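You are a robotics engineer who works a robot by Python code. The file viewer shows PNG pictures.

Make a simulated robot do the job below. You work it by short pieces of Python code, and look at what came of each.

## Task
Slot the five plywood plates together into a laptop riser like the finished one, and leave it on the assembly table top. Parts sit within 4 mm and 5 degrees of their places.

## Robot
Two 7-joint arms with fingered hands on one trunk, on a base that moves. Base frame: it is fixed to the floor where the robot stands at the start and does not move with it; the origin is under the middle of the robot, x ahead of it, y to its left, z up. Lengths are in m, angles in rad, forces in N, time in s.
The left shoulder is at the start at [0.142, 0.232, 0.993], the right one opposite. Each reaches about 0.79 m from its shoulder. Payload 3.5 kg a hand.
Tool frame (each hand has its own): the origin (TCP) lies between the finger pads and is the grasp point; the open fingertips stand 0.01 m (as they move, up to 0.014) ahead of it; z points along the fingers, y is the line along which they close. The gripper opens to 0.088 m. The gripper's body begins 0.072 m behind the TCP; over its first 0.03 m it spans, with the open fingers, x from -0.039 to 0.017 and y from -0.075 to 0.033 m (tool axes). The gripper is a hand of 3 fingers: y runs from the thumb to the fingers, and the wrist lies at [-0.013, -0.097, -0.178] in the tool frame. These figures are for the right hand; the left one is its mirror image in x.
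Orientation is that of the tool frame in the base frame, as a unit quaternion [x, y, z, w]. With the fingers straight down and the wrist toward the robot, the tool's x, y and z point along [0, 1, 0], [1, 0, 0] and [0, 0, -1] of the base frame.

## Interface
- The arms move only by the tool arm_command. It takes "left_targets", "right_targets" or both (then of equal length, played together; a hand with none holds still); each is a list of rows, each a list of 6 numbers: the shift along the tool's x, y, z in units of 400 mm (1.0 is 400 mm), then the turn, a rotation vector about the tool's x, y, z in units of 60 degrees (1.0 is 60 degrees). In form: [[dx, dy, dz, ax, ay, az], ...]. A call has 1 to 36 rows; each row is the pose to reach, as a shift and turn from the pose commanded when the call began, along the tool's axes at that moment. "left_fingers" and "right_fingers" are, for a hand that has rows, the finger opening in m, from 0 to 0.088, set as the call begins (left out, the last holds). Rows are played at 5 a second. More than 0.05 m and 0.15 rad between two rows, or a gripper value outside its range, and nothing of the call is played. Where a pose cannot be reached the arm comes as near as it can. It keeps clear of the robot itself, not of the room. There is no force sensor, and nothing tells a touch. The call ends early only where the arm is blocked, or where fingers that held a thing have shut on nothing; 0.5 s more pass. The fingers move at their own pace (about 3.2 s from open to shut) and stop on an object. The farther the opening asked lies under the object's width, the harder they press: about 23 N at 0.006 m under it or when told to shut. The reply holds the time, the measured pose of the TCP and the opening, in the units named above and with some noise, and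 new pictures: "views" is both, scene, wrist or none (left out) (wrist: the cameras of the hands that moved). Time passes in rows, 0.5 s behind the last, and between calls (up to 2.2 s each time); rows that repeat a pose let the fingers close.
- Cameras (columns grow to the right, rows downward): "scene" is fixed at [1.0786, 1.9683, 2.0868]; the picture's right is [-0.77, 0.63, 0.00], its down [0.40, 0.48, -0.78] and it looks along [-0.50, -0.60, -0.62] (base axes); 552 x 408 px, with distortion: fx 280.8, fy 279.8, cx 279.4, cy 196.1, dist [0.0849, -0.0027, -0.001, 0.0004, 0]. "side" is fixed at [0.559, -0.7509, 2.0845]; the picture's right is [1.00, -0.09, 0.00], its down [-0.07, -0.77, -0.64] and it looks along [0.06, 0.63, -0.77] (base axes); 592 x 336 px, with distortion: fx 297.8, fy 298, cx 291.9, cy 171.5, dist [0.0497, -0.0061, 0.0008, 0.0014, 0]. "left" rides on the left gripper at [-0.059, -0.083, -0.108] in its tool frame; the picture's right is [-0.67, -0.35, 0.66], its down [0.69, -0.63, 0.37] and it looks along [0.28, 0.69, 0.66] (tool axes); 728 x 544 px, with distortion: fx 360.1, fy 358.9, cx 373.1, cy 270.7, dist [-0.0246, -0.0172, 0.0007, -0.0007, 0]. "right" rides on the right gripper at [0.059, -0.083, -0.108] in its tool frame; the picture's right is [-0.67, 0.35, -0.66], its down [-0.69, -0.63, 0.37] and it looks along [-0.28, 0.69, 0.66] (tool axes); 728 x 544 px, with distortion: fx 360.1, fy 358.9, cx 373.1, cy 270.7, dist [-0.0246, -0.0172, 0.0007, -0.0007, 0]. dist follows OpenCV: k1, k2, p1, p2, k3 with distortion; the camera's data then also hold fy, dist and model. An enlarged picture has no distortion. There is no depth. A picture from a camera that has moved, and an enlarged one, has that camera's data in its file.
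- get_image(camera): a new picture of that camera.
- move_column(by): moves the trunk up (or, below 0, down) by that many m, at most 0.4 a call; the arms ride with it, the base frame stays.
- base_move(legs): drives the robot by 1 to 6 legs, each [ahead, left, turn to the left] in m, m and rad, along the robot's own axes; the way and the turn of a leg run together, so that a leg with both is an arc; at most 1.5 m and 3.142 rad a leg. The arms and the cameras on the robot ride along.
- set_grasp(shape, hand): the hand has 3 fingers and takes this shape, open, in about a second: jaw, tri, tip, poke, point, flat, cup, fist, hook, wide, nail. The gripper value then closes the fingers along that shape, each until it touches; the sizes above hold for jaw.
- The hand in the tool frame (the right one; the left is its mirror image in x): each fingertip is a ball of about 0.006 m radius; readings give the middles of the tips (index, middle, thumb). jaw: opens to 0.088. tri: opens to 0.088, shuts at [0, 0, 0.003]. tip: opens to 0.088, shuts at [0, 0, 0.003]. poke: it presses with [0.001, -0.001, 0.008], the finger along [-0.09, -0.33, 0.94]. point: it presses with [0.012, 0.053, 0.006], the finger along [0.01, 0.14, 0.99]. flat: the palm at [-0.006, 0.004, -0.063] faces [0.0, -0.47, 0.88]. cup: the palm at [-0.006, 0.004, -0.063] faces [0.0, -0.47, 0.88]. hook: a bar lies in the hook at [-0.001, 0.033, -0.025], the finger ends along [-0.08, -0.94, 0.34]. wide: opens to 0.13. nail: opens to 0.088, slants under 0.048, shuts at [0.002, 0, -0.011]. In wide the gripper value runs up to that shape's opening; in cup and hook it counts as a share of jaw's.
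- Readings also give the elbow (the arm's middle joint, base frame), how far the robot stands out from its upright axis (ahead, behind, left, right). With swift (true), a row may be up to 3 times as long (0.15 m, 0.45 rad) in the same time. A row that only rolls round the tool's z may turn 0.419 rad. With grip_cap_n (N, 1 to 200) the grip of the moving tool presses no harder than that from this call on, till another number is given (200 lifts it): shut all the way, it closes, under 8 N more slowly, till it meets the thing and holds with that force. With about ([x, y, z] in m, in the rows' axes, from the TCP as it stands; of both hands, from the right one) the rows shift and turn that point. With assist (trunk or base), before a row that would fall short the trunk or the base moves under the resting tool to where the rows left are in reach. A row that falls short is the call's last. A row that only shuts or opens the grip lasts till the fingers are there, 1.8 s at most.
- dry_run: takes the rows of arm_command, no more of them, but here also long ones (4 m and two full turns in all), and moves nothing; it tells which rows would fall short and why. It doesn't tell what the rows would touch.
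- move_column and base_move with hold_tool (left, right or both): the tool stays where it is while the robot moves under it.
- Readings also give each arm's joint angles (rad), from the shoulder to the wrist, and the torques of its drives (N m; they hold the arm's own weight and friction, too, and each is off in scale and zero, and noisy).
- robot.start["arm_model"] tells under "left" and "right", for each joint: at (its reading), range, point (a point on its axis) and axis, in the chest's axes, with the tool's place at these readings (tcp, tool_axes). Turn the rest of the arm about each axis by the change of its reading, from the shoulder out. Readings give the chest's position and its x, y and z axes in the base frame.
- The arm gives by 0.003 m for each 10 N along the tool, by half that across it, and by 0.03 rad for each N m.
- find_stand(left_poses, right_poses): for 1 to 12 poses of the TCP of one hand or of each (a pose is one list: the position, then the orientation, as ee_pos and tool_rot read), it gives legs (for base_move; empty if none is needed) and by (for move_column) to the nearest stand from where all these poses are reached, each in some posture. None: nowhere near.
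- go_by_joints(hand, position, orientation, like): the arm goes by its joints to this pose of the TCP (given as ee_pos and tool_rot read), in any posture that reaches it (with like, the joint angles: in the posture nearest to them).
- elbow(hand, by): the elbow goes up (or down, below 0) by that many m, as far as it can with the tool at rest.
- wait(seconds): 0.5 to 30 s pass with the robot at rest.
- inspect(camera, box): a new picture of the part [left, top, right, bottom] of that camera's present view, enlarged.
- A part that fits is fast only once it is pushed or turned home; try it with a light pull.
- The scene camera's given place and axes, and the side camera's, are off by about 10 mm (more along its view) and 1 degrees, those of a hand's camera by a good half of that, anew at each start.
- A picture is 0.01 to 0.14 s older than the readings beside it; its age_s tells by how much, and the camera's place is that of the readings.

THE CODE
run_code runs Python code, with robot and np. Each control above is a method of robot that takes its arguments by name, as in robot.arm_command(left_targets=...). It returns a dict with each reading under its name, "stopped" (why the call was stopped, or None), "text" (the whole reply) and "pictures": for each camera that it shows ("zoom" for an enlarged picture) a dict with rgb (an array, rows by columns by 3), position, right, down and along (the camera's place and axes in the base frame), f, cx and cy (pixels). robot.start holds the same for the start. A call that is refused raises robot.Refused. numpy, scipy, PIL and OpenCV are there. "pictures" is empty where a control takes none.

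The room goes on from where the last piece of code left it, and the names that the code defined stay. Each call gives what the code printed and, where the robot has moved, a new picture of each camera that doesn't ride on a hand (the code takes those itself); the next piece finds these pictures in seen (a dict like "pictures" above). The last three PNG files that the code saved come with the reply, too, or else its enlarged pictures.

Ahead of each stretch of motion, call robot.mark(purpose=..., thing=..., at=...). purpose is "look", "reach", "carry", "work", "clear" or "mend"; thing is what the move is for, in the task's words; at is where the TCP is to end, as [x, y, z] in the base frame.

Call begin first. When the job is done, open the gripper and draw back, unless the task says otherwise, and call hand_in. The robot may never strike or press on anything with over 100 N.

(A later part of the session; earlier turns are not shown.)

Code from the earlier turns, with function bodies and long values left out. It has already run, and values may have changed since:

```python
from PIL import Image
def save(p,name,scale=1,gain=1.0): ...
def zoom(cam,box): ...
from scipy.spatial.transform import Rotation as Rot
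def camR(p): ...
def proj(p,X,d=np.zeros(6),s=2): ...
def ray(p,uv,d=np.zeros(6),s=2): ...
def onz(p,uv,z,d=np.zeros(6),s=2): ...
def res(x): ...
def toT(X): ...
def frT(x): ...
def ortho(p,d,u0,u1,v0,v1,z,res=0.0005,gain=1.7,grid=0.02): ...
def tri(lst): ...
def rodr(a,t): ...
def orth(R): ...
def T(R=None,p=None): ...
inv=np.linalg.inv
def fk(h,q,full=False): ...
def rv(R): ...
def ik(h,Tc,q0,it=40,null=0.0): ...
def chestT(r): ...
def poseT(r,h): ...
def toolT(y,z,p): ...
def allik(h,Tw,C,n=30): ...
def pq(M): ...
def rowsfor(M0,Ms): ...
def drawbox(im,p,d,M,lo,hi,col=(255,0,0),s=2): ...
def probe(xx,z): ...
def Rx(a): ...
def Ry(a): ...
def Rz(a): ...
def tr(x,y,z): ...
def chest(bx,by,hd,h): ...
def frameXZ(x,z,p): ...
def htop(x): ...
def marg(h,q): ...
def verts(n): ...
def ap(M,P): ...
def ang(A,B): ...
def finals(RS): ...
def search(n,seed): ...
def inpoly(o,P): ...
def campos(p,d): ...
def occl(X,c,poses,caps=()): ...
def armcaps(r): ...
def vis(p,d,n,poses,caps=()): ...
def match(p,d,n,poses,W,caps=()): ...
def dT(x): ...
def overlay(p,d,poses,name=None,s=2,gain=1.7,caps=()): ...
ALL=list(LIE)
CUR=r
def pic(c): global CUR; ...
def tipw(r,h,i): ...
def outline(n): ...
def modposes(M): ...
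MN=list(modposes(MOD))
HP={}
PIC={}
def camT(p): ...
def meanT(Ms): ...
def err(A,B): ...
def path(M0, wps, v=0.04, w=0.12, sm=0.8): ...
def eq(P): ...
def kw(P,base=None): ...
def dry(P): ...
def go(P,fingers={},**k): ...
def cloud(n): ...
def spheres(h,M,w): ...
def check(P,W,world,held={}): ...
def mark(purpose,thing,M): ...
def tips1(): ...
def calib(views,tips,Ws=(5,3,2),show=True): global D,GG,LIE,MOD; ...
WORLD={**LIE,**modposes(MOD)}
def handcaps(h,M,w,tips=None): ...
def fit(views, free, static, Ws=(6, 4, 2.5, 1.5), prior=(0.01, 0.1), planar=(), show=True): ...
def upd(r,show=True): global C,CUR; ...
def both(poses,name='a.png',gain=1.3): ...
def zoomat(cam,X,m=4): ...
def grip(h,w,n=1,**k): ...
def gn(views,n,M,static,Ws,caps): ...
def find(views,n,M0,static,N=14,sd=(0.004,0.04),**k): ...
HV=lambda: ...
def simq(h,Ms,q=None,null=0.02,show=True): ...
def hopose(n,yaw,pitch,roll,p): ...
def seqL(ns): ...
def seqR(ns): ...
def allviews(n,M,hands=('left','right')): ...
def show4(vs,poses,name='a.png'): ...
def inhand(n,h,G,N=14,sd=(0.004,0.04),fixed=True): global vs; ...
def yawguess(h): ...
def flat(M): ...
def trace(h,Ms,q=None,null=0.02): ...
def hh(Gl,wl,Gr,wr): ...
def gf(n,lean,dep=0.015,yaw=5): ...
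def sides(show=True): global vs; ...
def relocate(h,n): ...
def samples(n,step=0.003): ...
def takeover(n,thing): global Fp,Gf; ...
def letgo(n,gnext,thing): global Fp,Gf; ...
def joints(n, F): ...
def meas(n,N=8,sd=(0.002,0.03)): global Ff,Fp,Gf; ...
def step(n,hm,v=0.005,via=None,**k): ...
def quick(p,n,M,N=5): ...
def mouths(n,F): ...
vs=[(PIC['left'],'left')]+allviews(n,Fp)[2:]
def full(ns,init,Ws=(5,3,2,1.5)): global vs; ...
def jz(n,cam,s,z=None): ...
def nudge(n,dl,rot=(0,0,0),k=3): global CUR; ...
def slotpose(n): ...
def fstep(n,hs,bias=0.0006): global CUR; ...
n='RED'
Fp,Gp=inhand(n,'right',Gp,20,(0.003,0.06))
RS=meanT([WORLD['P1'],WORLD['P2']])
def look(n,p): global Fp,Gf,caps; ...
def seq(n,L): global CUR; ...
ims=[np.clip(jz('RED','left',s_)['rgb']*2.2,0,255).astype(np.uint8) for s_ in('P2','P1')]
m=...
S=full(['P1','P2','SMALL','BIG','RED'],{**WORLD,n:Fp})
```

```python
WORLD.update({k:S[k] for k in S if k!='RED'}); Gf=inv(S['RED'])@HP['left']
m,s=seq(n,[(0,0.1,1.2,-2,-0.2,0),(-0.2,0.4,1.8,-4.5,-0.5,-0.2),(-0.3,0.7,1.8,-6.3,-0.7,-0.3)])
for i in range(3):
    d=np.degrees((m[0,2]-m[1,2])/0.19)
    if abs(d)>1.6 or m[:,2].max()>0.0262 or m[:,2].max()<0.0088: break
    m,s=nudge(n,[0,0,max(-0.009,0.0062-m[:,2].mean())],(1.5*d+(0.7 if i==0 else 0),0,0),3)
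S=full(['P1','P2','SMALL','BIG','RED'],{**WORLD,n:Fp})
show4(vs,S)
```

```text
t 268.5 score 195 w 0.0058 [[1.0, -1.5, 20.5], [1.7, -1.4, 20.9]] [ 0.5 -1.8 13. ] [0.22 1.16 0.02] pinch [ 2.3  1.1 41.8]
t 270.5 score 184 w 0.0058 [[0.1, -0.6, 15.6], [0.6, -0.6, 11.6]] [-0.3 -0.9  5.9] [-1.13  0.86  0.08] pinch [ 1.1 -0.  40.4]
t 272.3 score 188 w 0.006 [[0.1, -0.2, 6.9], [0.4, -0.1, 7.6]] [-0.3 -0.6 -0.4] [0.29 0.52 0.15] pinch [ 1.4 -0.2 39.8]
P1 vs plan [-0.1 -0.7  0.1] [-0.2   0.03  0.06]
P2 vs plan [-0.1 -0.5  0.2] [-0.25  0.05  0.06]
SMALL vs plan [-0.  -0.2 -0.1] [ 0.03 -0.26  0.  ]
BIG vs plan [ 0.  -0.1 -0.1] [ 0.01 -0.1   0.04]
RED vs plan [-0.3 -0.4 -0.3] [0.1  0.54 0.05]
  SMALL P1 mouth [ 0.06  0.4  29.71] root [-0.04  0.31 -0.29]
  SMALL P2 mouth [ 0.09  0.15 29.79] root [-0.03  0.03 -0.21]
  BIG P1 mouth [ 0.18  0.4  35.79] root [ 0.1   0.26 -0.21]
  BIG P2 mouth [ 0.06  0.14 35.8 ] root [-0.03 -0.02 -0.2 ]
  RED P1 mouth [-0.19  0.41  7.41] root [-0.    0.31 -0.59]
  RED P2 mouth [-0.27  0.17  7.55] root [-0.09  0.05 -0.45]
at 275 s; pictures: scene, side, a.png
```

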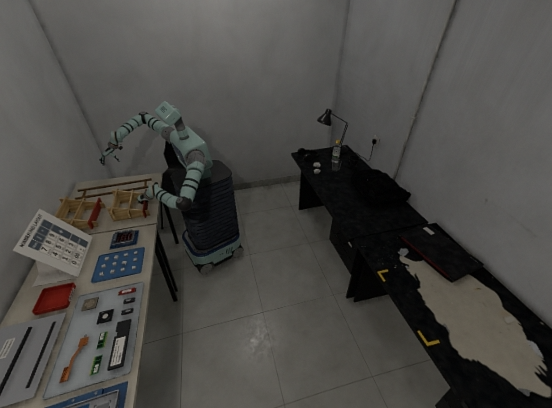

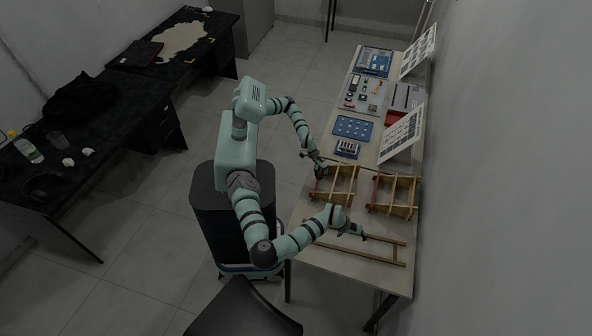

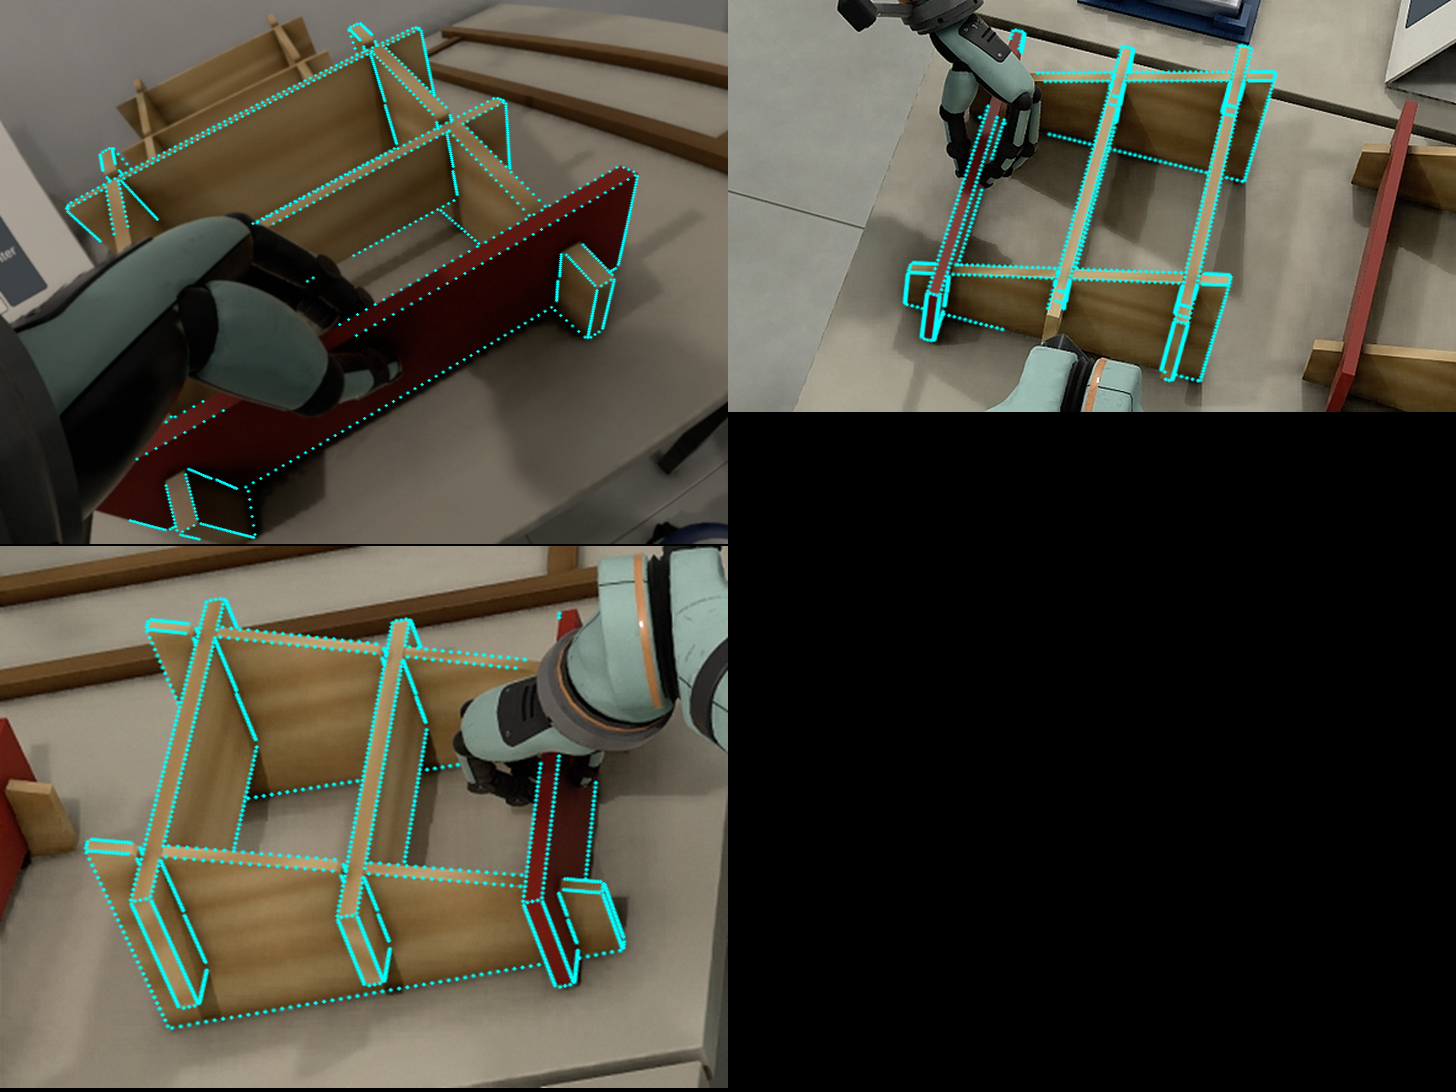

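```python
WORLD.update(S); h0=HP['left']; end=h0.copy(); end[:3,3]=frT([0.10,0.56,0.24])
PL=[h0]*3+path(h0,[(tr(0,0,0.035)@h0,0.011),(tr(0,0,0.08)@h0,0.02),end],v=0.028)
P={'left':PL}; check(P,dict(left=0.03,right=0.088),WORLD); check(P,dict(left=0.06,right=0.088),WORLD); trace('left',PL)
mark('clear','laptop riser',end)
go(P,dict(left=0.06))
X=np.vstack([ap(WORLD[k],verts(k)) for k in ALL]); vs=[(zoomat(c,X),c) for c in('side','scene')]+[(PIC['left'],'left')]
S=fit(vs,{k:WORLD[k] for k in ALL},{k:v for k,v in WORLD.items() if k not in ALL},Ws=(4,2.5,1.5),prior=(0.003,0.03),show=False)
X=np.vstack([ap(WORLD[k],verts(k)) for k in MN]); vm=[(zoomat(c,X),c) for c in('side','scene')]
SM=fit(vm+[(PIC['left'],'left')],{k:WORLD[k] for k in MN},S,Ws=(4,2.5,1.5),prior=(0.003,0.03),show=False)
I=finals(np.eye(4))
for name,Q,pre_ in(('mine',S,''),('model',SM,'M')):
    ref=meanT([flat(Q[pre_+'P1']),flat(Q[pre_+'P2'])]); print(name,toT(ref[:3,3]))
    for k in ALL:
        d=inv(ref)@Q[pre_+k]; print('  ',k,np.round((d[:3,3]-I[k][:3,3])*1000,2),round(np.degrees(ang(d,I[k])),2))
save(vs[0][0],'a.png',2,1.7); save(zoom('scene',[40,165,170,250]),'b.png',2,1.6); save(zoom('side',[270,110,440,310]),'c.png',2,1.6)
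```

```text
{'left-table': (33, 0), 'left-SMALL': (28, 3), 'left-RED': (7, 3)}
{'left-table': (34, 0), 'left-SMALL': (22, 0), 'left-RED': (15, 0)}
end [ 1.15  1.53 -0.87  2.17  1.91 -0.89  0.93] max step [0.04 0.09 0.03 0.03 0.14 0.04 0.12] min|q6| 0.88
left [ 99.5 558.9 238.3] w 0.0615 q [ 1.14  1.53 -0.85  2.19  1.9  -0.89  0.95] tips [[-0.0051, 0.0346, 0.0031], [0.0101, 0.0363, 0.0023], [0.0004, -0.0372, 0.003]] elb [-0.24  0.81  0.38] read-vis [1.6 1.3 0.6]
right [301.   62.  189.7] w 0.081 q [ 1.1   1.68 -0.96  2.07  1.51 -1.2   1.31] tips [[0.0044, 0.0498, 0.0022], [-0.0088, 0.0505, 0.0041], [0.0, -0.051, 0.0013]] elb [ 0.02 -0.19  0.4 ] read-vis [-0.6  0.4  1.1]
t 280.2 stopped None chest [0.4151, 0.1833, 1.1434]
left err [-0.5 -1.1 -1.7] [-0.05  0.08  0.  ]
mine [0.1896 0.4282 0.0036]
   P1 [-0.18 -0.16  0.11] 0.28
   P2 [0.18 0.16 0.1 ] 0.15
   RED [-0.06  0.36 -0.4 ] 0.2
   BIG [ 0.12  0.33 -0.05] 0.15
   SMALL [ 0.1   0.27 -0.27] 0.32
model [0.4845 0.4327 0.0036]
   P1 [ 0.   -0.1  -0.11] 0.08
   P2 [-0.    0.1  -0.14] 0.04
   RED [ 0.03  0.23 -0.14] 0.26
   BIG [ 0.31  0.11 -0.38] 0.23
   SMALL [ 0.18  0.03 -0.23] 0.33
at 286 s; pictures: scene, side, a.png, b.png, c.png
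```

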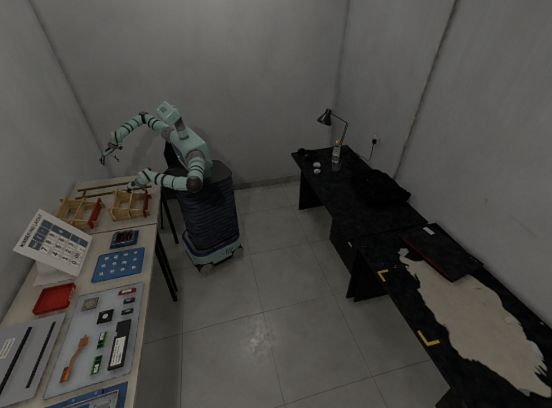

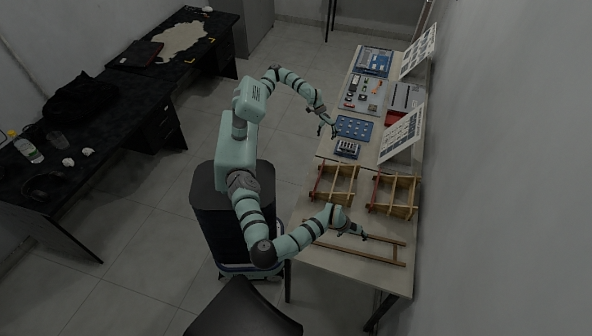

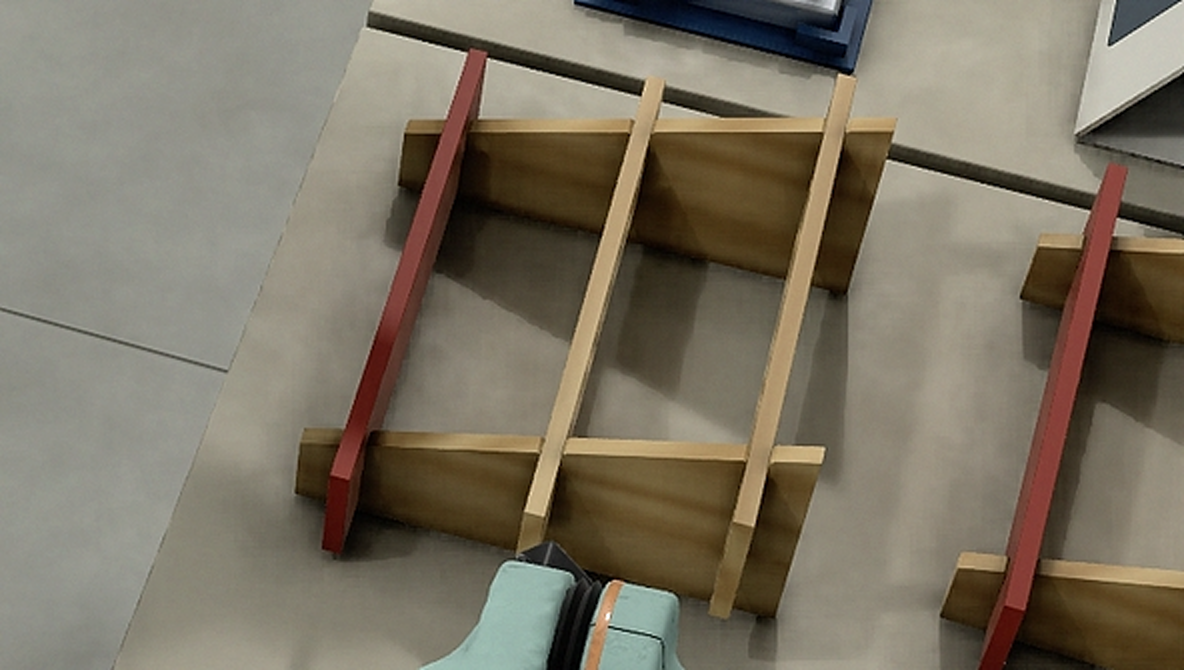

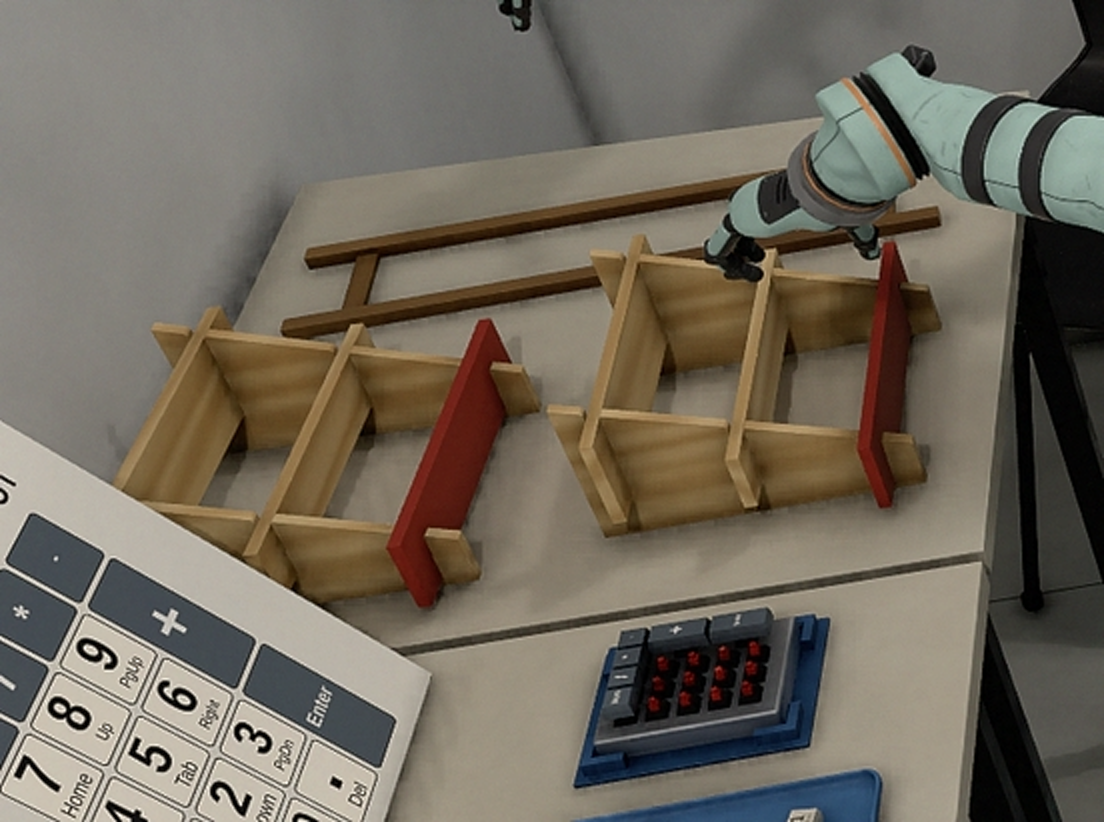

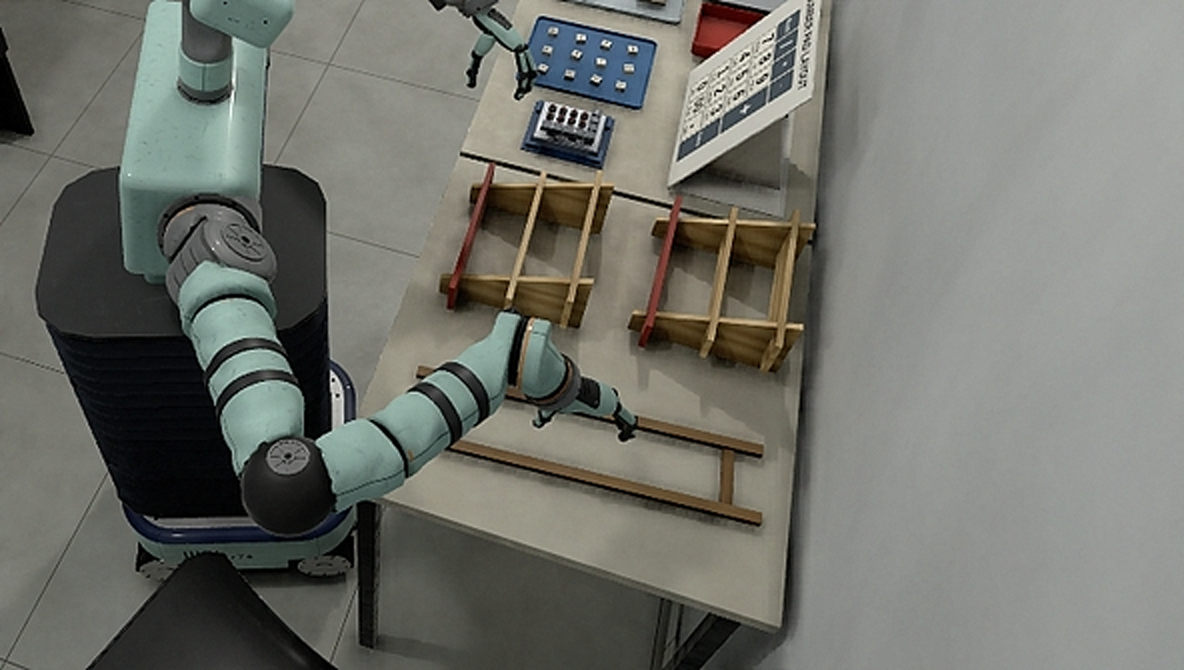

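Request:
hand_in()

```text
Handed in.
```

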